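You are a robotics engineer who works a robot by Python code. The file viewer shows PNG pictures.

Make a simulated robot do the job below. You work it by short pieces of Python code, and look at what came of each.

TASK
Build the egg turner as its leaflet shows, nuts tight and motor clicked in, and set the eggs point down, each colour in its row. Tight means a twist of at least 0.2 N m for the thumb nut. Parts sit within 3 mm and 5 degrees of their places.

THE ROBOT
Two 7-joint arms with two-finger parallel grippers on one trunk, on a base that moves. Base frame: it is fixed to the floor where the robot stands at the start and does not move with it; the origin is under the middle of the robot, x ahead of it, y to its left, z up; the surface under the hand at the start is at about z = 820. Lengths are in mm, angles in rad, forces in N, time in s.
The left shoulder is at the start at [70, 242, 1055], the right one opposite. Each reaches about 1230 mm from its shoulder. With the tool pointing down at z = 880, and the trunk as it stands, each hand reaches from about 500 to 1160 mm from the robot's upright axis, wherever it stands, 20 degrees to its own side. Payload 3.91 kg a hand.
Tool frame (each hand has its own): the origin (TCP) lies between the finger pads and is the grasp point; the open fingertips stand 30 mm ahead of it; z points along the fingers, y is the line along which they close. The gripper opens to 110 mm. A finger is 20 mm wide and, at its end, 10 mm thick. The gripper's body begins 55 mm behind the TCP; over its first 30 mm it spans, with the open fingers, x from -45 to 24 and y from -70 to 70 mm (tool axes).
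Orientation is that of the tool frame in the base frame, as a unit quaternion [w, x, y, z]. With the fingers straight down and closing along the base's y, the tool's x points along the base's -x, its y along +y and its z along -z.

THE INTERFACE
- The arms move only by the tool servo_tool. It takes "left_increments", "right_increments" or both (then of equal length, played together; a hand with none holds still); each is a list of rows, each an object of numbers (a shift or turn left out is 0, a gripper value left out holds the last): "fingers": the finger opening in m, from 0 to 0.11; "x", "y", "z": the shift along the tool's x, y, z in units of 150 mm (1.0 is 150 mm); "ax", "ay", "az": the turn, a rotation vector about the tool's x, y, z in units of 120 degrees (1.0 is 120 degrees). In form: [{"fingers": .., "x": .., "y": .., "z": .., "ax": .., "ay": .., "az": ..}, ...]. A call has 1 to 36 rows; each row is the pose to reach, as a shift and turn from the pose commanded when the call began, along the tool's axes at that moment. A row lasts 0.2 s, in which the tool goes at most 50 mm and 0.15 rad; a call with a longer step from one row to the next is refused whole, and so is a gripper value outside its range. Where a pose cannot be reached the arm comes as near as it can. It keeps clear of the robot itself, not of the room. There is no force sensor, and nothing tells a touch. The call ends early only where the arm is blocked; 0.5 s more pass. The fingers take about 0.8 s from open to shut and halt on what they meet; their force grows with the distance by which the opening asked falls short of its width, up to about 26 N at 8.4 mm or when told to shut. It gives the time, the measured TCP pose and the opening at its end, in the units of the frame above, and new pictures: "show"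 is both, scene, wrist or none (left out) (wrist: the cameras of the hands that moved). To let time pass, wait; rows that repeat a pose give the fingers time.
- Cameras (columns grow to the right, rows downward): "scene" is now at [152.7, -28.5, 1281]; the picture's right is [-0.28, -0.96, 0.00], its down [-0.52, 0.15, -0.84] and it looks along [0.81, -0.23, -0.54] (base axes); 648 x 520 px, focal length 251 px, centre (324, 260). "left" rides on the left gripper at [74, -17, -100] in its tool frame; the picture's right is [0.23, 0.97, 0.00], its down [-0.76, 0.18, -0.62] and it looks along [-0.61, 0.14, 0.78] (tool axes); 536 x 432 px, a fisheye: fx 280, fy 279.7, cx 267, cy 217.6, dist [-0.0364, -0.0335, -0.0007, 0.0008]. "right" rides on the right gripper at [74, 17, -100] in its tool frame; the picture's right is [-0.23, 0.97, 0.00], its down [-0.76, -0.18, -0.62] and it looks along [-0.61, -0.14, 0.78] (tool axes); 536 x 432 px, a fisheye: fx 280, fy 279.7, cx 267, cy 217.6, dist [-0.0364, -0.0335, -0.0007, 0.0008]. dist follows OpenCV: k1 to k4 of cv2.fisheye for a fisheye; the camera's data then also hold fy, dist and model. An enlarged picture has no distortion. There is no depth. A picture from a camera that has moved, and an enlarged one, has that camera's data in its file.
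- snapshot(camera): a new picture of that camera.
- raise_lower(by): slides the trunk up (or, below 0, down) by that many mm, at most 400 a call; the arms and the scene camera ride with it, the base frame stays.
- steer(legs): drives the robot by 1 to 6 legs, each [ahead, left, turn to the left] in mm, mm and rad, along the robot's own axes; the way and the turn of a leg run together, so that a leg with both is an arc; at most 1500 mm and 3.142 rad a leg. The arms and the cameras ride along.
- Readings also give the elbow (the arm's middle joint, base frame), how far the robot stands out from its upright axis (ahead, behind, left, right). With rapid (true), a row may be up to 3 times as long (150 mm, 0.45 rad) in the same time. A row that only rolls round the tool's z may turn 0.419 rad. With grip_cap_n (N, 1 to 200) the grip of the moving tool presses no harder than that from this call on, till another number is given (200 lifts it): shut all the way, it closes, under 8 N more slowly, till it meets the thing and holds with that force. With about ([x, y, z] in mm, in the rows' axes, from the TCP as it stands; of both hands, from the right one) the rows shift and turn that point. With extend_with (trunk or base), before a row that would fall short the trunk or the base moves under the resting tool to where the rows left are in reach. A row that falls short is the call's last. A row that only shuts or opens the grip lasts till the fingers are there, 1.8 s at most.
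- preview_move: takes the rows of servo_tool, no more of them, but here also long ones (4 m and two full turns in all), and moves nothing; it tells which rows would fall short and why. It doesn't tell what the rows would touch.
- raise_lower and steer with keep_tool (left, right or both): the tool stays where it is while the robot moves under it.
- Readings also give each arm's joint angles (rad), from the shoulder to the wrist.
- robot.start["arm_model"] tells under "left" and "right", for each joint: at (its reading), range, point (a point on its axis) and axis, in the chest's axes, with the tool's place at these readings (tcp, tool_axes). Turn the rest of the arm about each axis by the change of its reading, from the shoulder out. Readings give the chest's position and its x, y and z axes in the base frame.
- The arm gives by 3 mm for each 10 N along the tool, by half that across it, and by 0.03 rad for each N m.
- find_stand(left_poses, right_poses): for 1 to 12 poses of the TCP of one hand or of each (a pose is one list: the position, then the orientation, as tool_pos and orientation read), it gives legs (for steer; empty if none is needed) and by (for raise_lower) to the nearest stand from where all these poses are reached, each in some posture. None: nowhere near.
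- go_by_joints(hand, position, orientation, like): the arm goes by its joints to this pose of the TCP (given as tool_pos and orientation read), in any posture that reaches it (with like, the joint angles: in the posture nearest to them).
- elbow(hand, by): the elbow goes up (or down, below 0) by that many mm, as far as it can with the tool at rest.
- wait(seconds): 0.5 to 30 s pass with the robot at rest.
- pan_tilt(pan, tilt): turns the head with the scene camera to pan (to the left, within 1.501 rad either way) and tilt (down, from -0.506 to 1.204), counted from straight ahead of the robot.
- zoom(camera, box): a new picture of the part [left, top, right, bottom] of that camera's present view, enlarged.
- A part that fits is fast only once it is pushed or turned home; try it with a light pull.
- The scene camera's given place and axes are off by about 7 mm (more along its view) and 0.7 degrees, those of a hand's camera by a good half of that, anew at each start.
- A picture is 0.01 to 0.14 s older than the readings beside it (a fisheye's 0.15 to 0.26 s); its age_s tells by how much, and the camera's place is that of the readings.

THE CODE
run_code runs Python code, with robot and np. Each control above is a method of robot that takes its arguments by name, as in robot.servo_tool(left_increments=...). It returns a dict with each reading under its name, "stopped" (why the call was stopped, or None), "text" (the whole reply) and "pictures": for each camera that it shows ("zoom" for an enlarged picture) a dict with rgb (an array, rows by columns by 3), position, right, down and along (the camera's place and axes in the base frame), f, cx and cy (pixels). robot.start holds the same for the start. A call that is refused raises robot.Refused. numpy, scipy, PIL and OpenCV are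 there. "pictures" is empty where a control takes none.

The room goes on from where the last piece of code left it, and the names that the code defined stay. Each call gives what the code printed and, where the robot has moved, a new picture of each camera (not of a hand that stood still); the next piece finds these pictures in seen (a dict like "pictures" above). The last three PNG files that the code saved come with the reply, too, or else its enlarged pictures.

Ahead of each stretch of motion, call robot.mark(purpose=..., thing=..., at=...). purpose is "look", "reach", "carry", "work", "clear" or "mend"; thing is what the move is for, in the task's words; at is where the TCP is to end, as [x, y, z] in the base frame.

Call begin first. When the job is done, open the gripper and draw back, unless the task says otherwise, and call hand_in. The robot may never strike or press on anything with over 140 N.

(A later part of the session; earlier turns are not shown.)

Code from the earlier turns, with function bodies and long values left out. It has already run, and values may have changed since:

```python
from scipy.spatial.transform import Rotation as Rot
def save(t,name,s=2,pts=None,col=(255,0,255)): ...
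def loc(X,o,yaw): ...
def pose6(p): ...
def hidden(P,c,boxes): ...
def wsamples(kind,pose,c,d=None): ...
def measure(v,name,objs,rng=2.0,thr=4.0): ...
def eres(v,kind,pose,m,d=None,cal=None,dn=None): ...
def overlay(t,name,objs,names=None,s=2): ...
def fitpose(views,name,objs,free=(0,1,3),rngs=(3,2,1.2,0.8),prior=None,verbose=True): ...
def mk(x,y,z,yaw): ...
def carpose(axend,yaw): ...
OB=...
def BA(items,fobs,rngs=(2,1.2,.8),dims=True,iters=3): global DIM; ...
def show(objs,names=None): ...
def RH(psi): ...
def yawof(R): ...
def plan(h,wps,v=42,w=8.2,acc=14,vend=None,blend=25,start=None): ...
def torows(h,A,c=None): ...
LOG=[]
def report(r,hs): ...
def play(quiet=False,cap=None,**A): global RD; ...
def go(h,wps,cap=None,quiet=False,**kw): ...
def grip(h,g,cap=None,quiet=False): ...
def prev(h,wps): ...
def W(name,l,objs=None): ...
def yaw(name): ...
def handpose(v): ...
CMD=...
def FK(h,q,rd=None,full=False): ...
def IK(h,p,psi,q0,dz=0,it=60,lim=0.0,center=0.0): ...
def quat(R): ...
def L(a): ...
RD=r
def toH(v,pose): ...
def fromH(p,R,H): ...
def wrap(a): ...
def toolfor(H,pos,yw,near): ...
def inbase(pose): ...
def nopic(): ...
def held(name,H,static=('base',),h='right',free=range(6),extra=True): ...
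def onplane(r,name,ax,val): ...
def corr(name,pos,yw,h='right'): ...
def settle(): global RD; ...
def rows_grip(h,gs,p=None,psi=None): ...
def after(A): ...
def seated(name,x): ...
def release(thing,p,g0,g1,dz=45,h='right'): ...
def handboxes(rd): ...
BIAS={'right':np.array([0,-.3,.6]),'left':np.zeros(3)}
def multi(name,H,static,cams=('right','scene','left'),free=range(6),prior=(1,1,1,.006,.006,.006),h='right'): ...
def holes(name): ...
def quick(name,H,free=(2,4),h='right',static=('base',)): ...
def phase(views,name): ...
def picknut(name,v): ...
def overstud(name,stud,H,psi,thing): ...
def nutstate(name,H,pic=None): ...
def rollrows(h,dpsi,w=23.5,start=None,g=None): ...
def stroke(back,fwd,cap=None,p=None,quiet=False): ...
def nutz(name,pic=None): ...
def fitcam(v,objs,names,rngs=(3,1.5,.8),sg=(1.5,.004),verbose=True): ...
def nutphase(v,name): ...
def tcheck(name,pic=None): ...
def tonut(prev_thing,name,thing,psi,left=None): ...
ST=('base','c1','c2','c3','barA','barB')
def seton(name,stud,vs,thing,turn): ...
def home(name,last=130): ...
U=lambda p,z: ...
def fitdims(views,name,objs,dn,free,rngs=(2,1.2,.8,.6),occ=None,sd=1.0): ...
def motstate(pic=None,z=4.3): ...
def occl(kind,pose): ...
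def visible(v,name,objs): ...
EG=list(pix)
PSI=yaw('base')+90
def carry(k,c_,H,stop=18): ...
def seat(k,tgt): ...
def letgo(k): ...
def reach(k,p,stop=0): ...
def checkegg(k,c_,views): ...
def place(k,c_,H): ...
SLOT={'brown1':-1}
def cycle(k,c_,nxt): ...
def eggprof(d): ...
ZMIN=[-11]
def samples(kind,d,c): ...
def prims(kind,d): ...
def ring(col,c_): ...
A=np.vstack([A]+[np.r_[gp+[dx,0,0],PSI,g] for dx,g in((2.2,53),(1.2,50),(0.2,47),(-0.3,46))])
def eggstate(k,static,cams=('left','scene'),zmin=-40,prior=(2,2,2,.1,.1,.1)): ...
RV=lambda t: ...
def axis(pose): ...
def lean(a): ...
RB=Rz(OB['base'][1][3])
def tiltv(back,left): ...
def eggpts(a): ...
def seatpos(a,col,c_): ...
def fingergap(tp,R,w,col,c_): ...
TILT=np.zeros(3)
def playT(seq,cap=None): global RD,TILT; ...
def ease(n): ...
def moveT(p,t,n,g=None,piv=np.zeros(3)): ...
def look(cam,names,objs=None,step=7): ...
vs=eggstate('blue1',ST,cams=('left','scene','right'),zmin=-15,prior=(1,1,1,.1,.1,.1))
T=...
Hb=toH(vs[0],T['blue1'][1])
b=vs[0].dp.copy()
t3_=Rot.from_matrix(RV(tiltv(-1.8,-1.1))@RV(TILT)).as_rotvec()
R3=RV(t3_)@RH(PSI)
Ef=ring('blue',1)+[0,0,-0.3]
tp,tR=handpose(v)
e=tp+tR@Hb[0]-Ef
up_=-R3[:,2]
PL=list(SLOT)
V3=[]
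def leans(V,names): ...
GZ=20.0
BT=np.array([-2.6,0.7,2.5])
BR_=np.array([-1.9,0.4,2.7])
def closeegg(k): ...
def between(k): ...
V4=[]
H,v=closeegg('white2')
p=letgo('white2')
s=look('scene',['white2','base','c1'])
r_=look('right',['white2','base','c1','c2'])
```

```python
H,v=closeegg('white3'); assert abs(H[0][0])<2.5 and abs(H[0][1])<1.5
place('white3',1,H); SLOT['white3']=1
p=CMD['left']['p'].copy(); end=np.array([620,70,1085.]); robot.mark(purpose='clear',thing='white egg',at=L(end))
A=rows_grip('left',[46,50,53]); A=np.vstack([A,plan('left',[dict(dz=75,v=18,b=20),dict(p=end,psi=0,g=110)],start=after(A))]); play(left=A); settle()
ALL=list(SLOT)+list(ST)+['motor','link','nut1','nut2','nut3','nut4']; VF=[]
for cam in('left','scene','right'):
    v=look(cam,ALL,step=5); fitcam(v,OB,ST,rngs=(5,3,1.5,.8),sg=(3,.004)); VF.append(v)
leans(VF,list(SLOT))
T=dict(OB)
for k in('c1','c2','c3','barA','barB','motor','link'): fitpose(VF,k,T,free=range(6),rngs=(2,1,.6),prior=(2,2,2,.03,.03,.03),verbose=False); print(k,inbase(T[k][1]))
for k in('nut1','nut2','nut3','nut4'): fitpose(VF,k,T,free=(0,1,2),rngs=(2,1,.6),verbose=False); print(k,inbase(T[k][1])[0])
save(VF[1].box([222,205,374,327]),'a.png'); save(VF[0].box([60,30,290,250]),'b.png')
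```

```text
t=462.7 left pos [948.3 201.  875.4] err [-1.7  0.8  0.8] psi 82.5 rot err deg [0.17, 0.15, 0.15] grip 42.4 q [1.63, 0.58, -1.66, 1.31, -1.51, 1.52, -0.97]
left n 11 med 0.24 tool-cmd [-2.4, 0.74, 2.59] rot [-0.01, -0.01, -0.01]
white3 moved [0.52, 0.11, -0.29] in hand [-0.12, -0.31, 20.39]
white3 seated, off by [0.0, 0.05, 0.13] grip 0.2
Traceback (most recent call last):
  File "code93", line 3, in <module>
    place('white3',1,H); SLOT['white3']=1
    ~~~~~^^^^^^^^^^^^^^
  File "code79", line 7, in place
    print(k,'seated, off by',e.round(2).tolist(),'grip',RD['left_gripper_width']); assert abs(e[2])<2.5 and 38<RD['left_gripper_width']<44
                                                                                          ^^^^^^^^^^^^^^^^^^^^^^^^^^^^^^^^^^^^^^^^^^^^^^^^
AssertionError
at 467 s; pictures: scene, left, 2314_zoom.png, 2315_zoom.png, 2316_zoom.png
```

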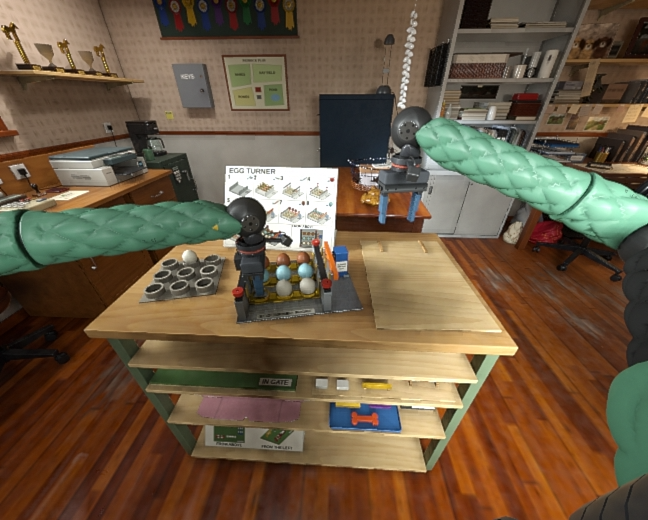

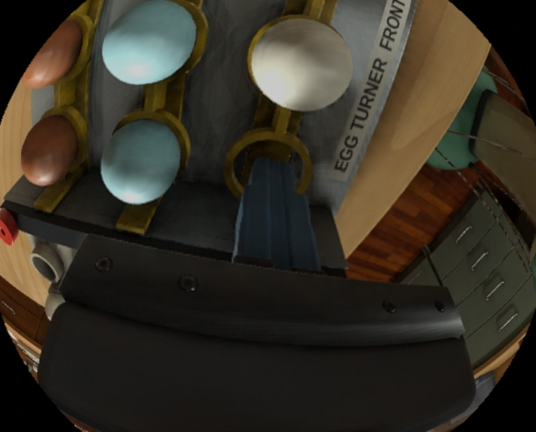

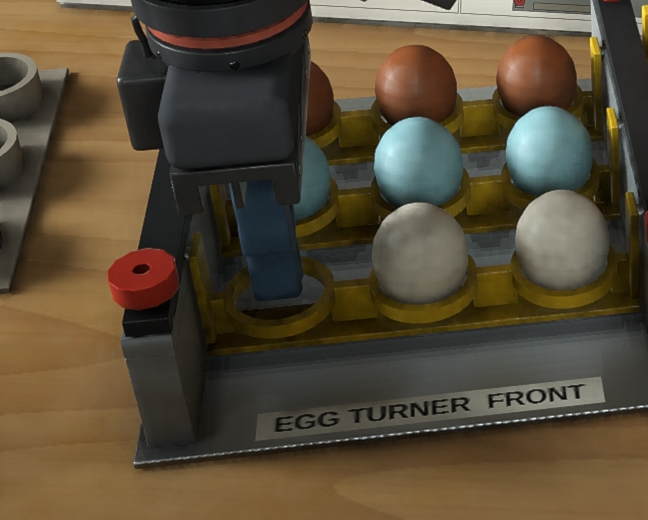

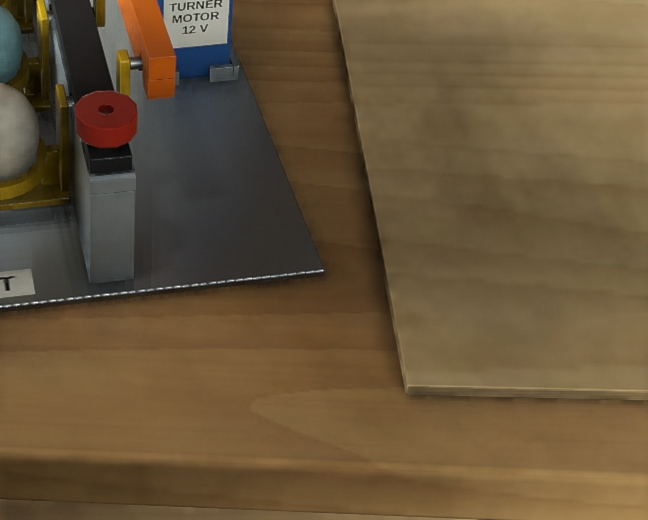

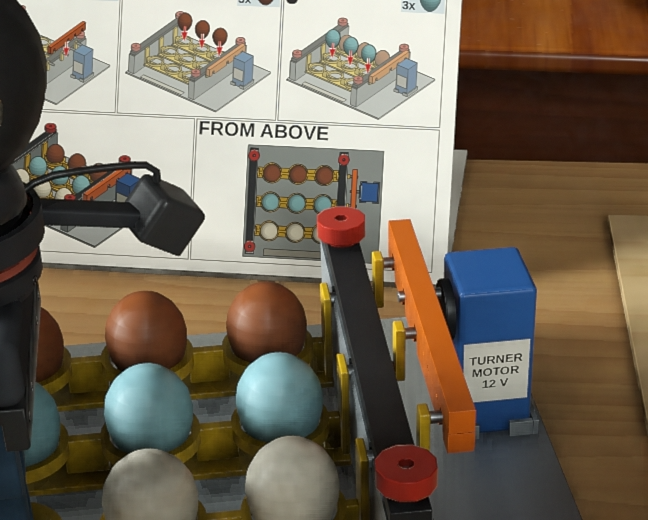

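```python
for r,c in LOG[-3:]: print(r['time'],r['left_tool_pos'],r['left_gripper_width'],r['chest position'])
print([(round(r['time'],1),r['left_gripper_width']) for r,c in LOG if c['left']['g']==0])
print('closing times',[round(LOG[i][0]['time']-LOG[i-1][0]['time'],2) for i in range(1,len(LOG)) if LOG[i][1]['left']['g']==0 and LOG[i-1][1]['left']['g']>0])
OB['white3']=('egg',np.array([947.44,200.93,856.9,0,0,0]))
s=look('scene',['white3','base']); fitcam(s,OB,ST); T=dict(OB); fitpose([s],'white3',T,free=(1,2),rngs=(4,2,1,.6))
t=s.tile(OB['white3'][1][:3],18); overlay(t,'a.png',OB,['white3'])
```

```text
461.6 [948.5, 201.4, 875.3] 53.3 [11.8, -1.0, 1067.7]
462.7 [948.3, 201.0, 875.4] 42.4 [11.6, -1.0, 1067.7]
467.1 [690.4, -10.7, 887.6] 0.2 [9.8, -2.4, 1066.0]
[(340.5, 42.5), (344.2, 42.5), (345.9, 42.5), (353.3, 42.6), (357.5, 42.3), (364.8, 42.2), (369.1, 42.2), (375.1, 42.4), (379.2, 42.4), (386.0, 42.3), (390.4, 42.3), (397.8, 42.2), (402.1, 0.3), (410.1, 42.8), (411.0, 42.8), (415.4, 42.8), (418.5, 42.8), (424.1, 41.9), (426.2, 41.9), (427.9, 41.9), (436.2, 42.0), (440.8, 42.0), (450.1, 42.3), (454.9, 42.3), (462.7, 42.4), (467.1, 0.2)]
closing times [1.3, 1.5, 1.7, 1.4, 1.3, 1.4, 0.7, 1.1, 1.3, 1.5, 1.1]
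scene n 708 med 0.40 dn [-0.21, -0.3, -1.13] [-0.01, 0.04, -0.16]
white3 not seen
at 467 s; pictures: a.png
```

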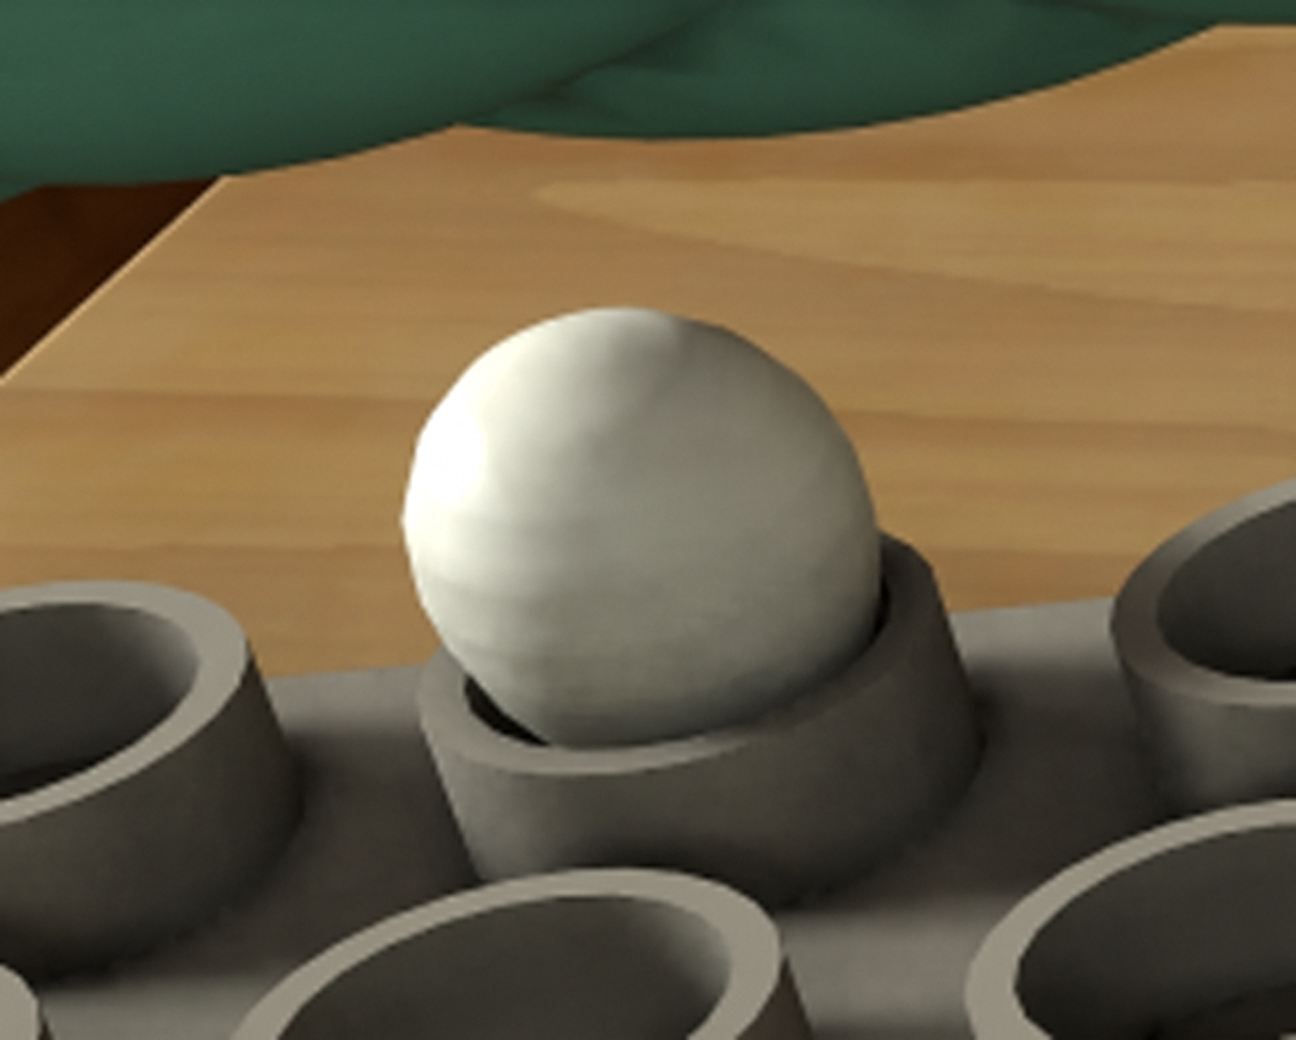

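```python
p=CMD['left']['p'].copy(); gp=OB['white3'][1][:3]+[0,0,GZ]-BT; BIAS['left']=BT
robot.mark(purpose='mend',thing='white egg',at=L(gp))
go('left',[dict(dz=30,v=18,b=8),dict(p=np.r_[p[:2],968],g=20,b=14),dict(p=np.r_[gp[:2],968],g=56,b=30),dict(p=gp+[0,0,42],v=20)],v=40); settle()
cups={f'cup{i}':('cup',np.r_[xy,823.6,0,0,0]) for i,xy in enumerate([(805.98,147.1),(812.6,214.6),(819.3,282.05),(873.5,140.2),(880.1,207.7),(886.8,275.2),(940.9,133.5),(947.4,200.9),(953.9,268.5)])}
TT=dict(OB)|cups
lw=look('left',list(cups)+['white3'],TT); fitcam(lw,TT,list(cups),sg=(1.5,.003)); sw=look('scene',list(cups)+['white3','base'],TT); fitcam(sw,TT,list(cups)+list(ST)); sw.tile(OB['white3'][1][:3],30)
ZMIN[0]=-40; sols=[]
for st0 in((0,0),(12,0),(-12,0),(0,12),(0,-12)):
    T=dict(TT); T['white3']=('egg',np.r_[OB['white3'][1][:3],0,np.radians(st0)]); fitpose([lw,sw],'white3',T,free=(0,1,2),rngs=(4,2),verbose=False); fitpose([lw,sw],'white3',T,free=(0,1,2,4,5),rngs=(2,1.5,1,.6,.5),prior=(3,3,3,.3,.3,.3),verbose=False)
    r=np.concatenate([eres(v,'egg',T['white3'][1],measure(v,'white3',T,.8)) for v in(lw,sw)]); sols.append((np.mean(np.minimum(r**2,4)),T['white3'][1].copy())); print(st0,lean(axis(T['white3'][1])),(T['white3'][1][:3]-OB['white3'][1][:3]).round(1),round(sols[-1][0],2))
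T['white3']=('egg',min(sols,key=lambda x:x[0])[1]); overlay(lw.box([205,85,325,205]),'a.png',T,['white3']); ZMIN[0]=-11
```

```text
t=470.6 left pos [948.7 201.9 919.1] err [-1.3  1.7  2.7] psi 82.5 rot err deg [-0.01, -0.16, 0.08] grip 55.8 q [1.68, 0.58, -1.66, 1.31, -1.49, 1.56, -0.97]
left n 395 med 0.45 tool-cmd [-2.72, 1.75, 2.63] rot [0.22, 0.04, -0.03]
scene n 1361 med 0.44 dn [1.02, -0.17, -1.41] [-0.02, -0.05, 0.01]
(0, 0) [-5.8, 0.9] [ 1.4  0.2 -0.1] 0.34
(12, 0) [-4.0, 2.6] [1.4 0.2 0.1] 0.38
(-12, 0) [-5.8, 0.9] [ 1.4  0.2 -0.1] 0.34
(0, 12) [-5.7, 1.0] [ 1.4  0.2 -0.1] 0.34
(0, -12) [-6.0, 1.2] [1.4 0.2 0. ] 0.35
at 471 s; pictures: scene, left, a.png
```

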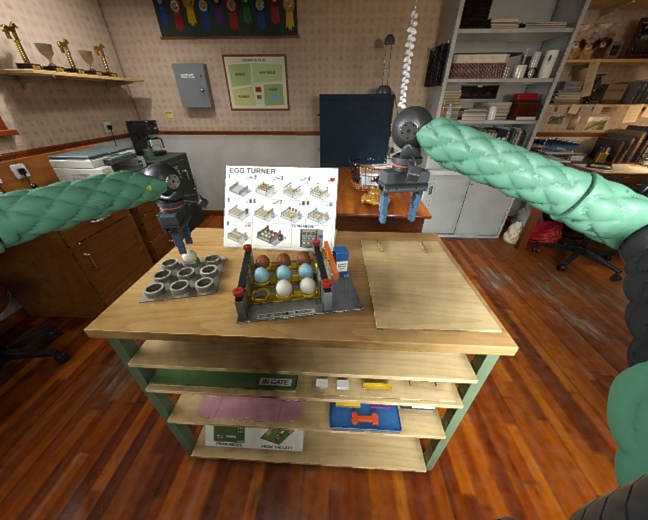

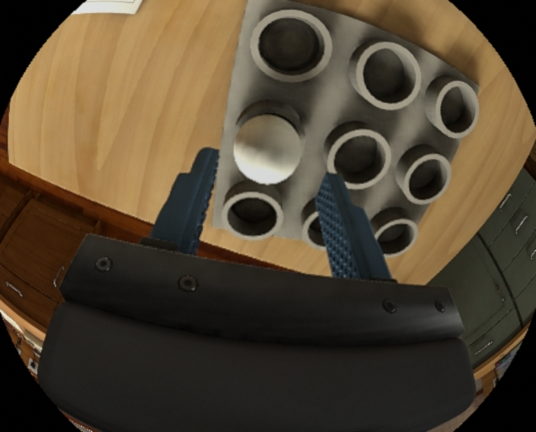

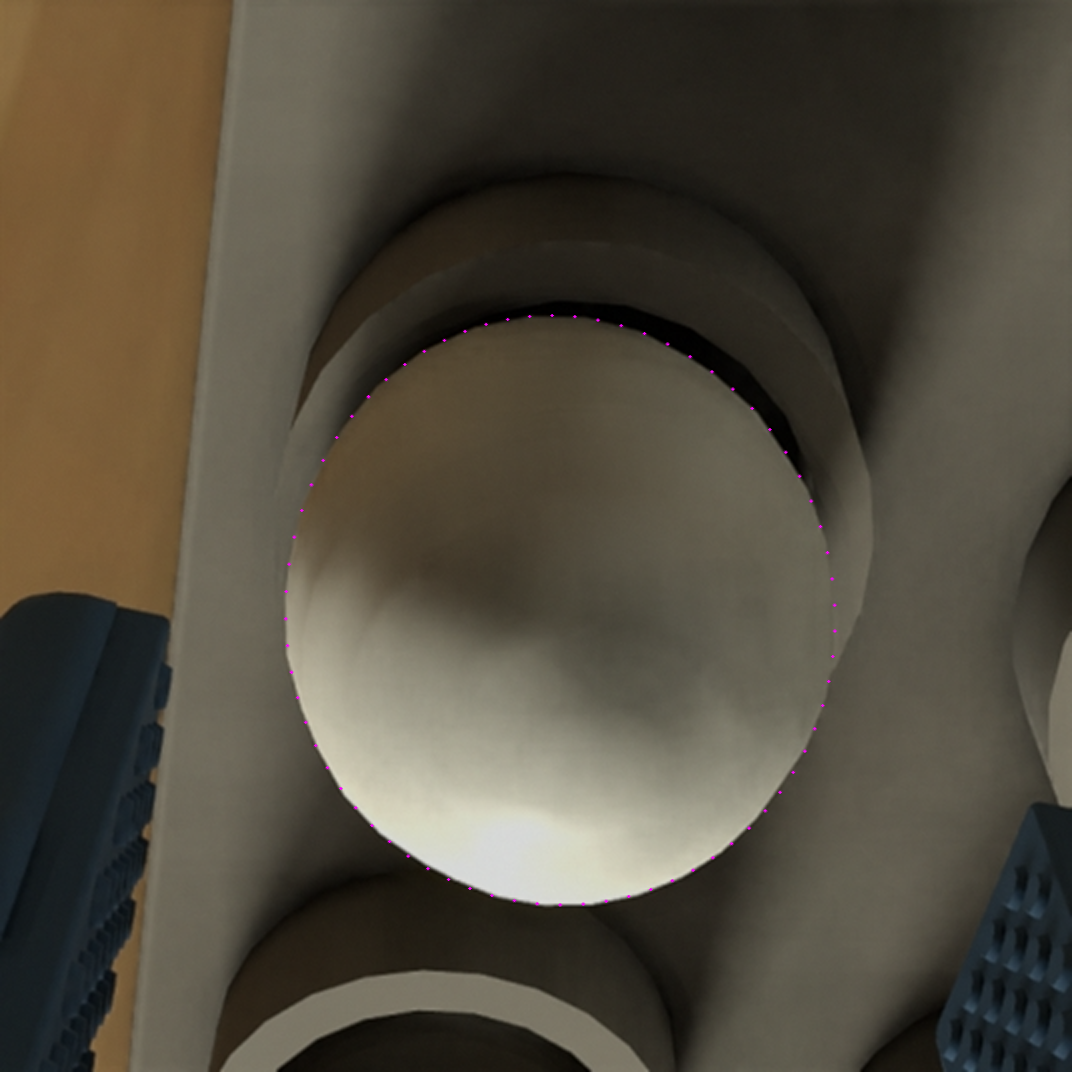

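```python
from PIL import Image
a=robot.snapshot(camera='left'); print(a['text'][:1500])
Image.fromarray(a['pictures']['left']['rgb']).resize((1072,864),Image.LANCZOS).save('l.png')
s=robot.snapshot(camera='scene'); Image.fromarray(s['pictures']['scene']['rgb']).resize((1296,1040),Image.LANCZOS).save('s.png')
print(T['white3'], OB['white3'], lw.dp, BT, BR_, BIAS)
```

```text
taken
('egg', array([948.9, 201.1, 856.8,   0. ,  -0.1,  -0. ])) ('egg', array([947.4, 200.9, 856.9,   0. ,   0. ,   0. ])) [-2.7  1.7  2.6] [-2.6  0.7  2.5] [-1.9  0.4  2.7] {'right': array([ 0. , -0.3,  0.6]), 'left': array([-2.6,  0.7,  2.5])}
at 471 s; pictures: l.png, s.png
```

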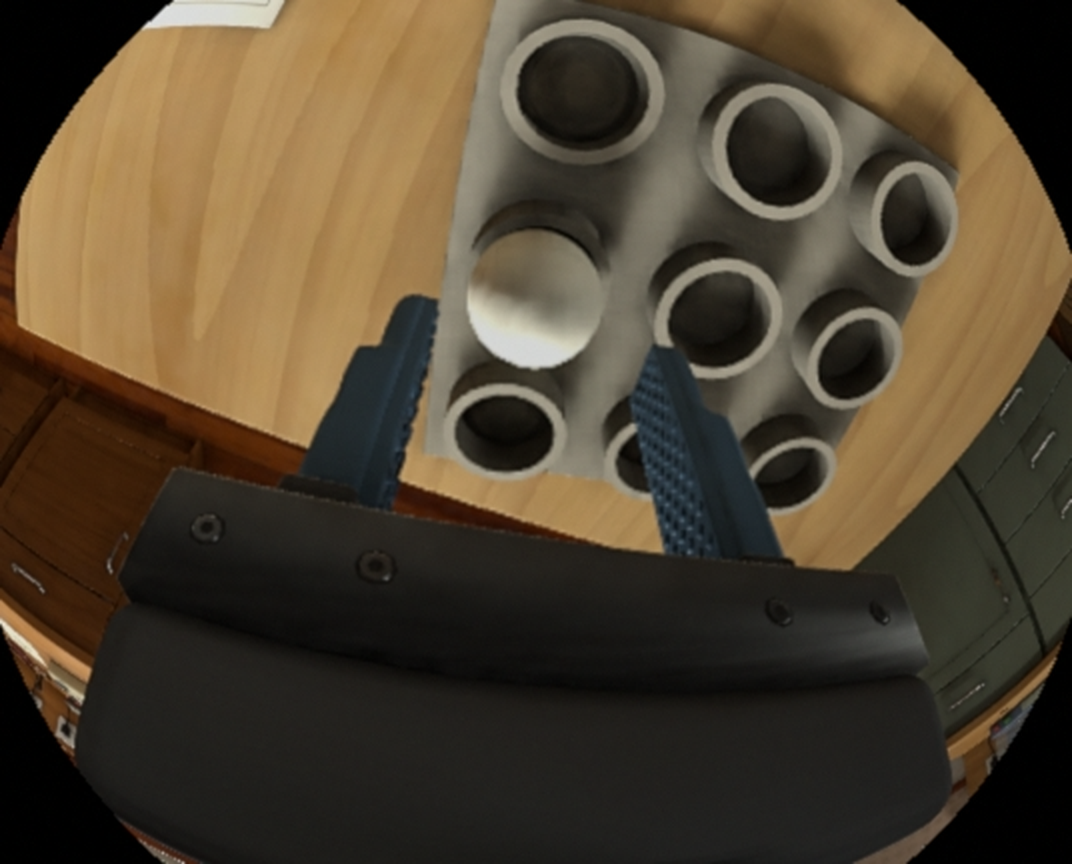

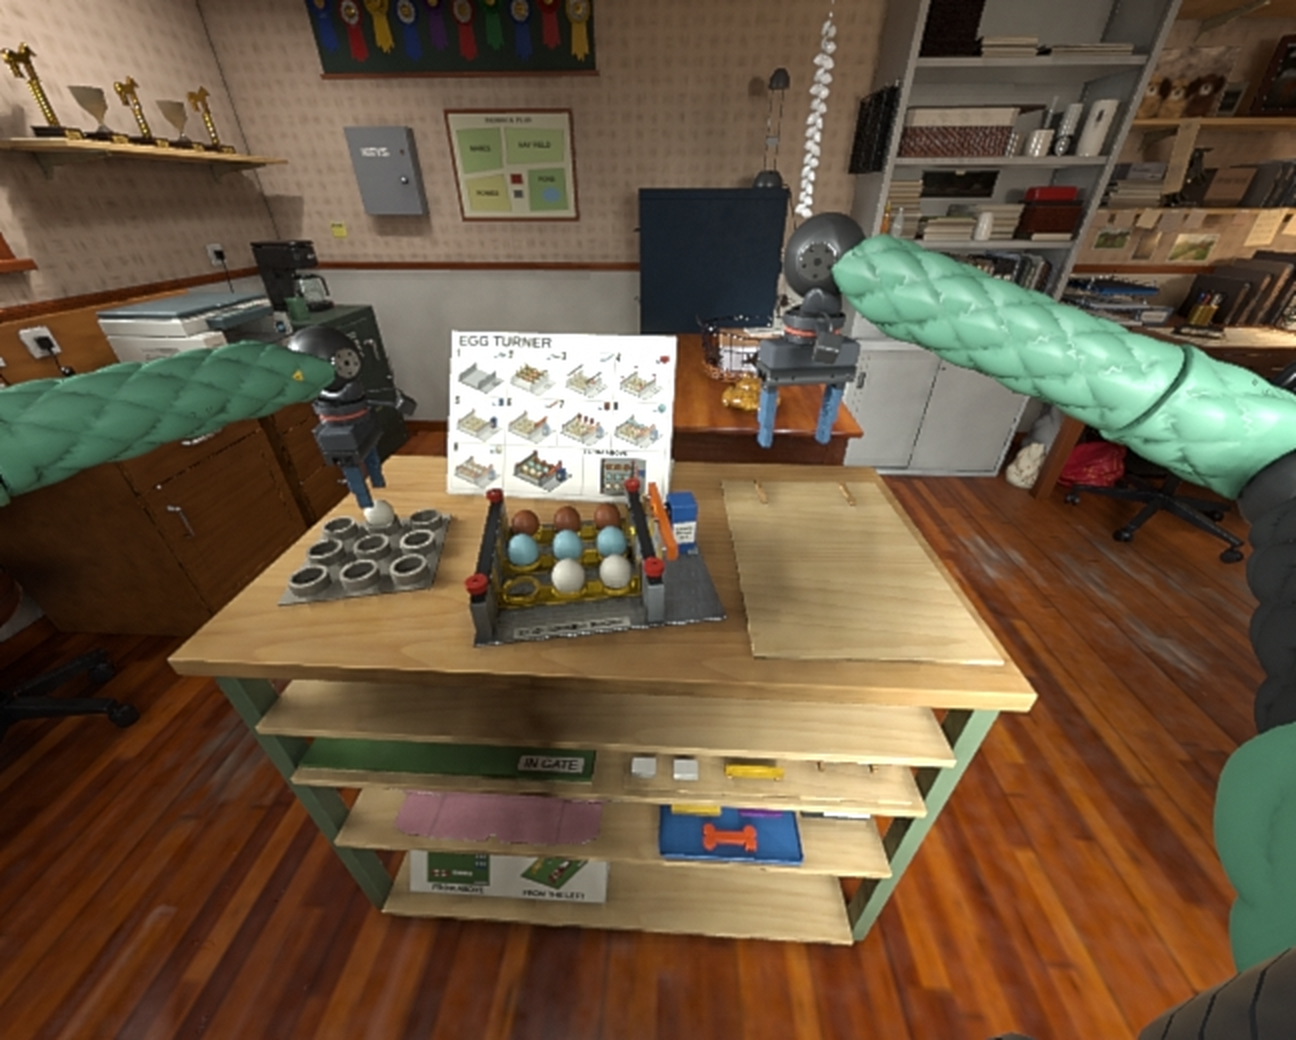

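```python
k='white3'
bw=np.array([-2.7,1.5,2.6]); BIAS['left']=bw
gp=np.array([948.5,201.1,856.8])+[0,0,20.3]-bw
robot.mark(purpose='mend',thing='white egg',at=L(gp))
go('left',[dict(p=gp+[0,0,24],v=16,b=4),dict(p=gp,g=52,v=10)],v=20)
settle()
print(TT.keys())
v=look('left',[n for n in TT if n.startswith('cup')]+[k,'base'],objs=TT,step=5)
fitcam(v,TT,[n for n in TT if n.startswith('cup')]+list(ST),sg=(1.5,.003))
T=dict(TT); ZMIN[0]=-11
fitpose([v,lw],k,T,free=(0,1,2,4,5),rngs=(3,2,1,.6),prior=(2,2,1,.2,.2,.2))
tp,tR=handpose(v); print('egg',T[k][1].round(2),'lean',lean(axis(T[k][1])),'in hand',(tR.T@(T[k][1][:3]-tp)).round(2),'dp',v.dp)
overlay(v,'o.png',T,[k]+[n for n in TT if n.startswith('cup')])
```

```text
t=472.7 left pos [949.  201.2 875.2] err [-2.2  1.6  0.7] psi 82.5 rot err deg [0.16, -0.01, -0.01] grip 52.2 q [1.64, 0.58, -1.66, 1.31, -1.51, 1.52, -0.97]
dict_keys(['base', 'board', 'c1', 'c2', 'c3', 'barA', 'barB', 'link', 'motor', 'nut1', 'nut2', 'nut3', 'nut4', 'brown1', 'white1', 'blue1', 'blue2', 'brown2', 'white2', 'blue3', 'white3', 'brown3', 'cup0', 'cup1', 'cup2', 'cup3', 'cup4', 'cup5', 'cup6', 'cup7', 'cup8'])
left n 318 med 0.45 tool-cmd [-3.05, 1.55, 2.31] rot [0.36, 0.24, -0.03]
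white3 [948.9 201.1 856.9] [0.0, -5.56, -1.42] n [53, 57] med 0.24
egg [948.9 201.1 856.9   0.   -0.1  -0. ] lean [-5.7, 0.7] in hand [ 0.1 -0.8 19.9] dp [-3.1  1.6  2.3]
Traceback (most recent call last):
  File "code98", line 13, in <module>
    overlay(v,'o.png',T,[k]+[n for n in TT if n.startswith('cup')])
    ~~~~~~~^^^^^^^^^^^^^^^^^^^^^^^^^^^^^^^^^^^^^^^^^^^^^^^^^^^^^^^^
TypeError: 'View' object is not subscriptable
at 473 s; pictures: scene, left, 2364_zoom.png, 2365_zoom.png, 2366_zoom.png
```

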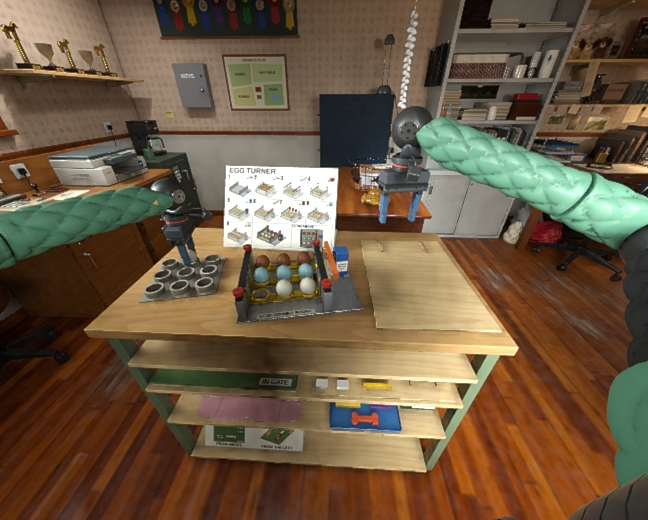

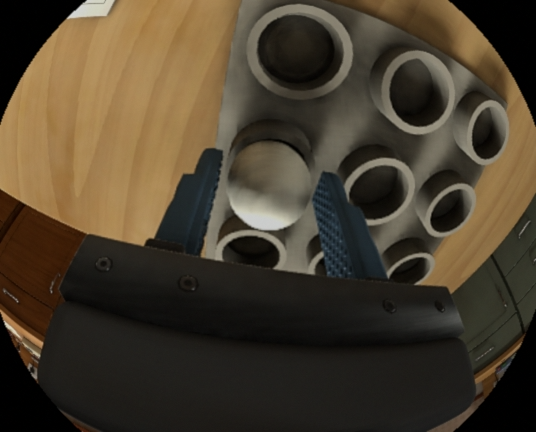

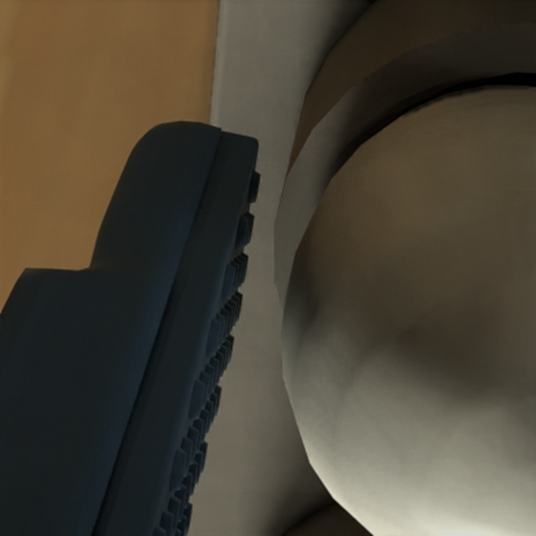

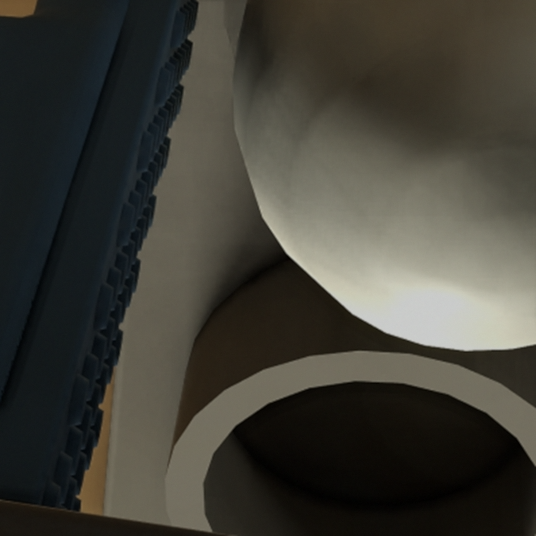

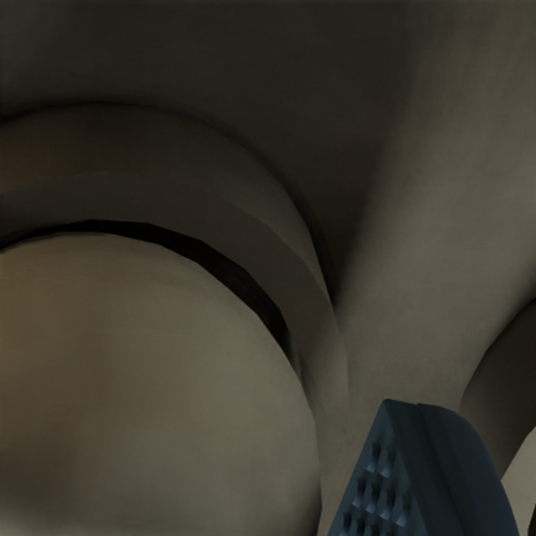

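```python
OB[k]=T[k]
tv=tiltv(-4.8,0.3); piv=np.array([0,0,20.])
c=CMD['left']; ec=c['p']+RH(c['psi'])@piv+RH(c['psi'])@np.array([0,-0.5,0])+[0,0,0.2]
pn=ec-RV(tv)@RH(c['psi'])@piv
print(pn-c['p'])
robot.mark(purpose='mend',thing='white egg',at=L(pn))
seq=moveT(pn,tv,2,g=49,piv=piv)
seq.append((pn,tv,0))
playT(seq,cap=11)
settle()
cupn=[n for n in TT if n.startswith('cup')]
v=look('left',cupn+[k,'base'],objs=T,step=5); fitcam(v,T,cupn+list(ST),sg=(1.5,.003))
T2=dict(T); fitpose([v],k,T2,free=(0,1,2,4,5),rngs=(3,2,1,.6),prior=(2,2,1,.1,.1,.1))
tp,tR=handpose(v); print('egg',T2[k][1].round(2),'lean',lean(axis(T2[k][1])),'in hand',(tR.T@(T2[k][1][:3]-tp)).round(2),'hand lean',lean(-tR[:,2]),'grip',RD['left_gripper_width'])
nopic()
```

```text
[-1.1  0.3  0.1]
t 474.7 err [-1.9  0.9  1.5] grip 42.5 None
left n 307 med 0.45 tool-cmd [-4.38, 1.19, 2.71] rot [-0.65, -4.42, -0.07]
white3 [947.5 200.7 857. ] [0.0, -6.47, -1.22] n [45] med 0.16
egg [947.5 200.7 857.    0.   -0.1  -0. ] lean [-6.6, 0.4] in hand [ 0.  -0.3 20.4] hand lean [-4.5, 0.1] grip 42.5
at 475 s; pictures: scene, left, n.png
```

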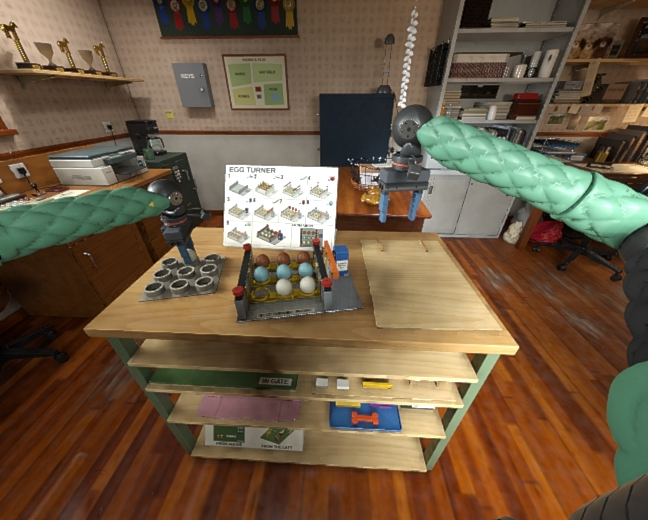

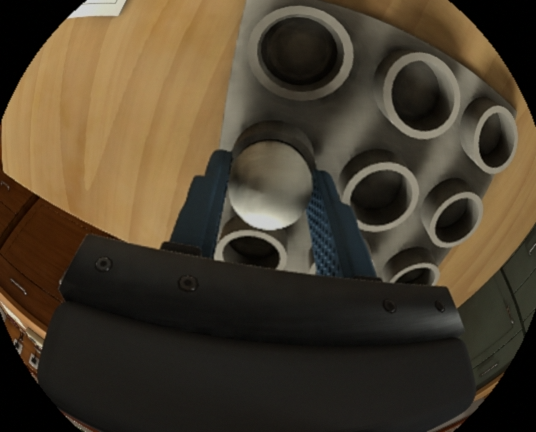

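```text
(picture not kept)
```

```python
OB[k]=T2[k]; Hw=toH(v,T2[k][1])
def playH(seq):
    """left hand, rows of (position, tilt vector); the grip order is left as it is"""
    global RD,TILT
    c=CMD['left']; R=RV(TILT)@RH(c['psi']); rows=[]
    for p,t,*_ in seq:
        d=R.T@(p-c['p'])/150; rv=Rot.from_matrix(R.T@RV(t)@RH(c['psi'])).as_rotvec()/np.radians(120)
        rows.append({k_:float(x) for k_,x in zip(('x','y','z','ax','ay','az'),(*d,*rv))})
    RD=robot.servo_tool(left_increments=rows); CMD['left']=dict(p=np.array(seq[-1][0]),psi=c['psi'],g=c['g']); TILT=np.array(seq[-1][1]); LOG.append((RD,{h:dict(CMD[h]) for h in CMD}))
    print('t',RD['time'],'err',np.array(RD['left_tool_pos'])-CMD['left']['p'],'grip',RD['left_gripper_width'],RD['stopped']); assert not RD['stopped']
tgt=ring('white',1); b=BR_+(BT-BR_)*0.4; pr=tgt-RH(PSI)@Hw[0]-b
print('target',tgt,pr)
robot.mark(purpose='carry',thing='white egg',at=L(pr))
p0=CMD['left']['p'].copy()
playH([(p0+[0,0,d],TILT) for d in (1.5,5,11,19,27)])
assert 40<RD['left_gripper_width']<44
A=plan('left',[dict(p=np.r_[p0[:2],988],b=36),dict(p=np.r_[pr[:2],988],b=30),dict(p=pr+[0,0,52],v=18)],v=34,acc=10)
n=len(A); t0=TILT.copy(); tend=tiltv(1.0,0)
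s=np.clip((np.arange(n)+1-2)/(n-5),0,1); s=s*s*(3-2*s)
print(n, A[:,:3].round(0).tolist())
playH([(A[i,:3],t0+(tend-t0)*s[i]) for i in range(n)])
settle()
print(RD['left_gripper_width'])
```

```text
target [690.4 -10.3 868.2] [692.3 -10.7 885.9]
t 476.6 err [-1.9  0.7  0.6] grip 42.5 None
17 [[950.0, 200.0, 908.0], [950.0, 200.0, 924.0], [950.0, 200.0, 950.0], [942.0, 194.0, 980.0], [918.0, 174.0, 988.0], [893.0, 153.0, 988.0], [867.0, 132.0, 988.0], [842.0, 111.0, 988.0], [816.0, 91.0, 988.0], [791.0, 70.0, 988.0], [765.0, 49.0, 988.0], [740.0, 28.0, 988.0], [714.0, 7.0, 988.0], [695.0, -9.0, 978.0], [692.0, -11.0, 959.0], [692.0, -11.0, 944.0], [692.0, -11.0, 938.0]]
t 480.4 err [-1.6 -0.9  2. ] grip 42.5 None
42.5
at 481 s; pictures: scene, left
```

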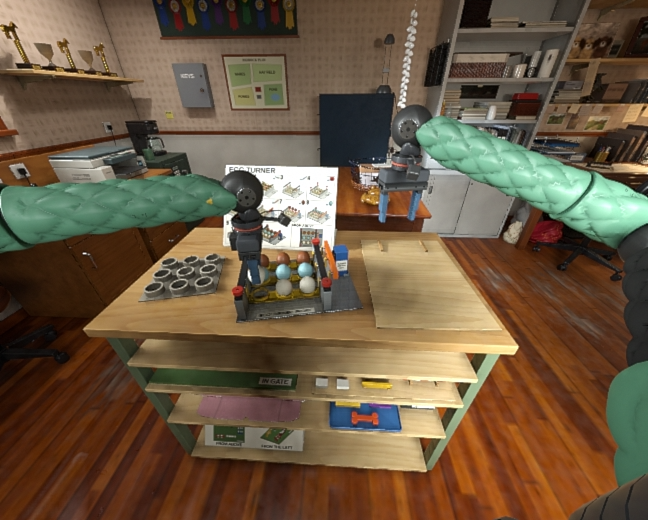

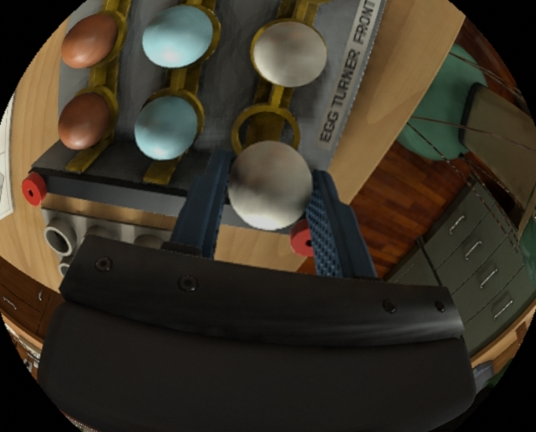

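```python
c=CMD['left']; Rn=RV(TILT)@RH(c['psi'])
OB[k]=('egg',np.r_[c['p']+b+Rn@Hw[0],0,0,0])
vs=eggstate(k,ST,cams=('left','scene','right'),prior=(2,2,2,.3,.3,.3))
tp,tR=handpose(vs[0]); aw=axis(OB[k][1])
print('egg',OB[k][1].round(2),'lean',lean(aw),'in hand',(tR.T@(OB[k][1][:3]-tp)).round(2),'hand lean',lean(-tR[:,2]),'dp',vs[0].dp,'from ring',(OB[k][1][:3]-tgt).round(2))
z=robot.zoom(camera='scene',box=[225,240,305,304]); Image.fromarray(z['pictures']['zoom']['rgb']).save('a.png')
```

```text
left n 362 med 0.45 tool-cmd [-2.42, -0.15, 2.35] rot [0.32, 1.19, 0.06]
white3 [689.8 -10.8 919.8] [0.0, -0.37, 1.02] n [63, 26, 10] med 0.3
egg [689.8 -10.8 919.8   0.   -0.    0. ] lean [-0.2, -1.1] in hand [-0.  -0.3 20.5] hand lean [1.2, -0.2] dp [-2.4 -0.2  2.4] from ring [-0.7 -0.5 51.7]
at 481 s; pictures: a.png
```

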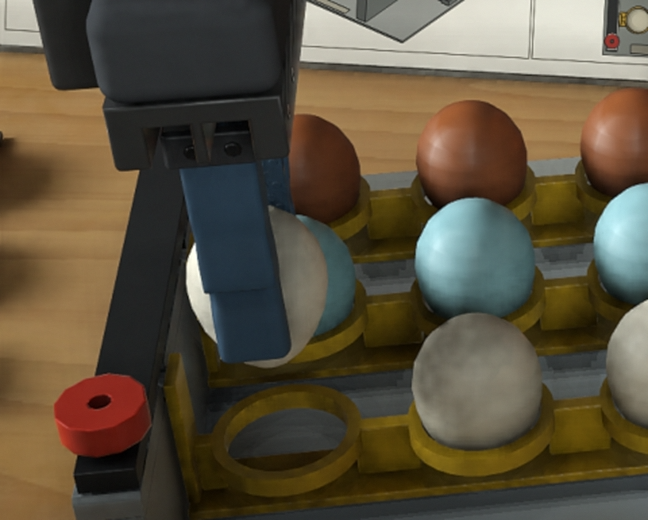

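```python
e=OB[k][1][:3]-tgt; ps=CMD['left']['p']-e*[0.8,0.6,1]+[0,0,-0.1]
print(ps, pr, 'gap',fingergap(ps+vs[0].dp,tR,42.5,'white',1))
robot.mark(purpose='carry',thing='white egg',at=L(ps))
A=plan('left',[dict(p=ps+[0,0,24],v=18,b=4),dict(p=ps+[0,0,8],v=8,b=3),dict(p=ps,v=4)],v=20,acc=10)
playH([(a[:3],TILT) for a in A])
OB[k]=('egg',np.r_[tgt,0,0,0]); s=look('scene',[k,'base']); fitcam(s,OB,ST,verbose=False); T=dict(OB); fitpose([s],k,T,free=(1,2),rngs=(2,1,.6),verbose=False); e=T[k][1][:3]-tgt
print(k,'seated, off by',e.round(2).tolist(),'grip',RD['left_gripper_width'])
z=robot.zoom(camera='scene',box=[225,255,305,319]); Image.fromarray(z['pictures']['zoom']['rgb']).save('a.png')
```

```text
[692.9 -10.4 886.2] [692.3 -10.7 885.9] gap 1.9520968852508531
t 482.8 err [-2.4  0.5  1.8] grip 42.5 None
white3 seated, off by [0.0, 0.49, -0.23] grip 42.5
at 483 s; pictures: scene, left, a.png
```

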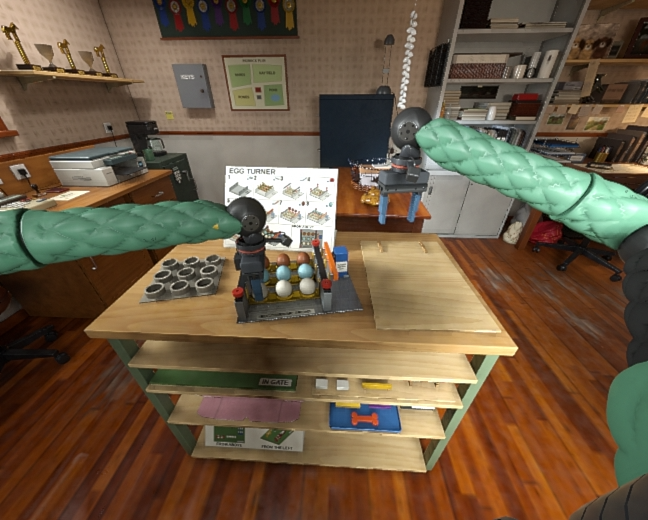

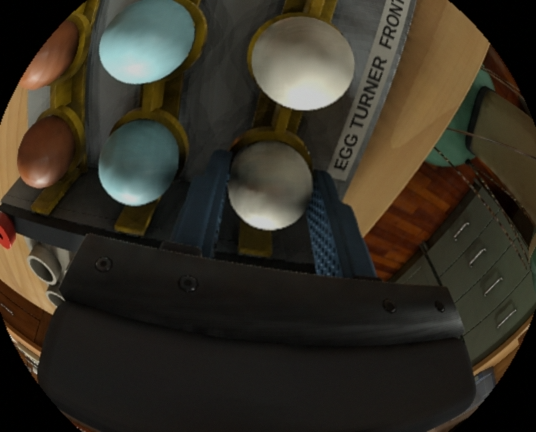

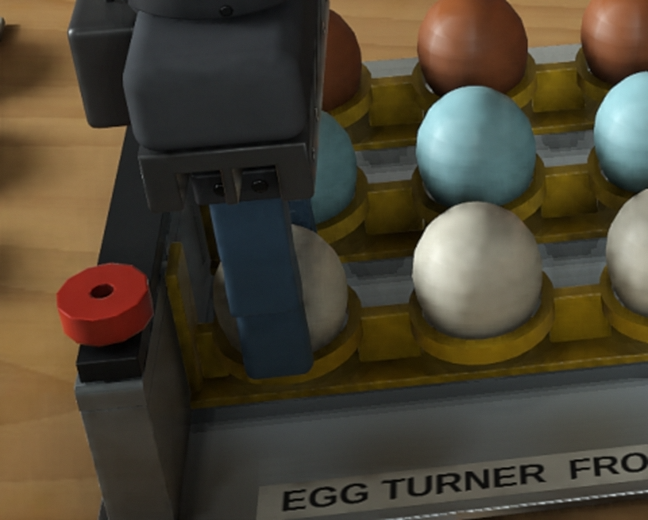

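```python
SLOT[k]=1
c=CMD['left']; p=c['p'].copy(); pend=np.array([620,70,1085.])
robot.mark(purpose='clear',thing='white egg',at=L(pend))
A=rows_grip('left',[46,50,53]); A=np.vstack([A,plan('left',[dict(dz=42,v=18,b=4),dict(dz=48,v=30,b=20),dict(p=pend,psi=0,g=80)],start=after(A))])
print(A.round(0).tolist())
R=RV(TILT)@RH(c['psi']); rows=[]
for a in A:
    t=TILT*(1-np.clip((a[2]-p[2]-40)/80,0,1))
    d=R.T@(a[:3]-p)/150; rv=Rot.from_matrix(R.T@RV(t)@RH(a[3])).as_rotvec()/np.radians(120)
    rows.append({k_:float(x) for k_,x in zip(('x','y','z','ax','ay','az','fingers'),(*d,*rv,a[4]/1000))})
pv=robot.preview_move(left_increments=rows); print(pv['text'][:400])
```

```text
[[693.0, -10.0, 886.0, 82.0, 46.0], [693.0, -10.0, 886.0, 82.0, 50.0], [693.0, -10.0, 886.0, 82.0, 53.0], [693.0, -10.0, 895.0, 82.0, 53.0], [693.0, -10.0, 912.0, 82.0, 53.0], [693.0, -10.0, 931.0, 82.0, 53.0], [693.0, -10.0, 958.0, 82.0, 53.0], [688.0, -5.0, 983.0, 77.0, 55.0], [681.0, 3.0, 994.0, 69.0, 57.0], [674.0, 10.0, 1004.0, 61.0, 60.0], [667.0, 18.0, 1015.0, 53.0, 63.0], [660.0, 26.0, 1026.0, 45.0, 65.0], [653.0, 34.0, 1036.0, 37.0, 68.0], [646.0, 42.0, 1047.0, 29.0, 71.0], [638.0, 50.0, 1058.0, 21.0, 73.0], [631.0, 58.0, 1068.0, 13.0, 76.0], [625.0, 64.0, 1077.0, 6.0, 78.0], [621.0, 68.0, 1083.0, 2.0, 79.0], [620.0, 70.0, 1085.0, 0.0, 80.0]]
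every row is in reach
at 483 s; pictures: scene
```

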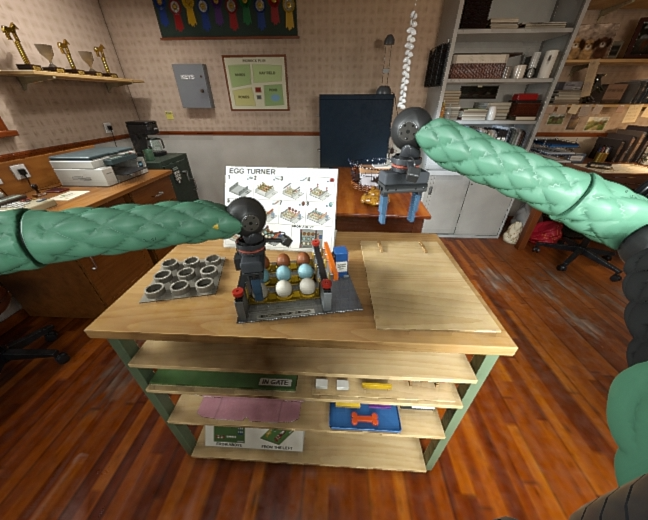

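```python
RD=robot.servo_tool(left_increments=rows); CMD['left']=after(A); TILT=np.zeros(3); LOG.append((RD,{h:dict(CMD[h]) for h in CMD}))
print(RD['time'],RD['stopped'],RD['left_tool_pos'],RD['left_gripper_width'])
settle()
VF=[]
for cam in ('scene','left','right'):
    v=look(cam,list(SLOT)+list(ST),step=5); fitcam(v,OB,ST,sg=(2,.004)); VF.append(v)
leans(VF,list(SLOT))
z=robot.zoom(camera='scene',box=[225,222,375,342]); Image.fromarray(z['pictures']['zoom']['rgb']).resize((1296,1040),Image.LANCZOS).save('a.png')
```

```text
487.1 None [618.4, 69.7, 1087.2] 79.6
scene n 879 med 0.41 dn [0.64, -0.56, -0.83] [-0.03, -0.03, -0.1]
left n 792 med 0.56 tool-cmd [-1.47, 0.26, 2.74] rot [0.12, -0.03, 0.01]
right n 460 med 0.45 tool-cmd [-0.38, -1.19, 1.4] rot [0.03, -0.05, 0.14]
brown1 from ring [-0.5, 0.0, -0.3] lean [-2.3, 3.0]
brown2 from ring [0.2, -0.4, -0.1] lean [-0.3, 0.2]
brown3 from ring [0.0, -0.2, 0.2] lean [-5.4, -6.1]
blue2 from ring [0.0, -0.2, -0.4] lean [0.8, 0.4]
blue3 from ring [0.1, -0.3, 0.2] lean [-1.9, 5.0]
blue1 from ring [-1.0, -0.1, 0.4] lean [2.6, 1.5]
white1 from ring [0.2, 0.2, 0.1] lean [0.8, 2.4]
white2 from ring [0.6, 0.4, 0.1] lean [1.2, 1.1]
white3 from ring [-0.4, 0.3, 0.5] lean [1.7, 0.6]
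at 488 s; pictures: scene, left, a.png
```

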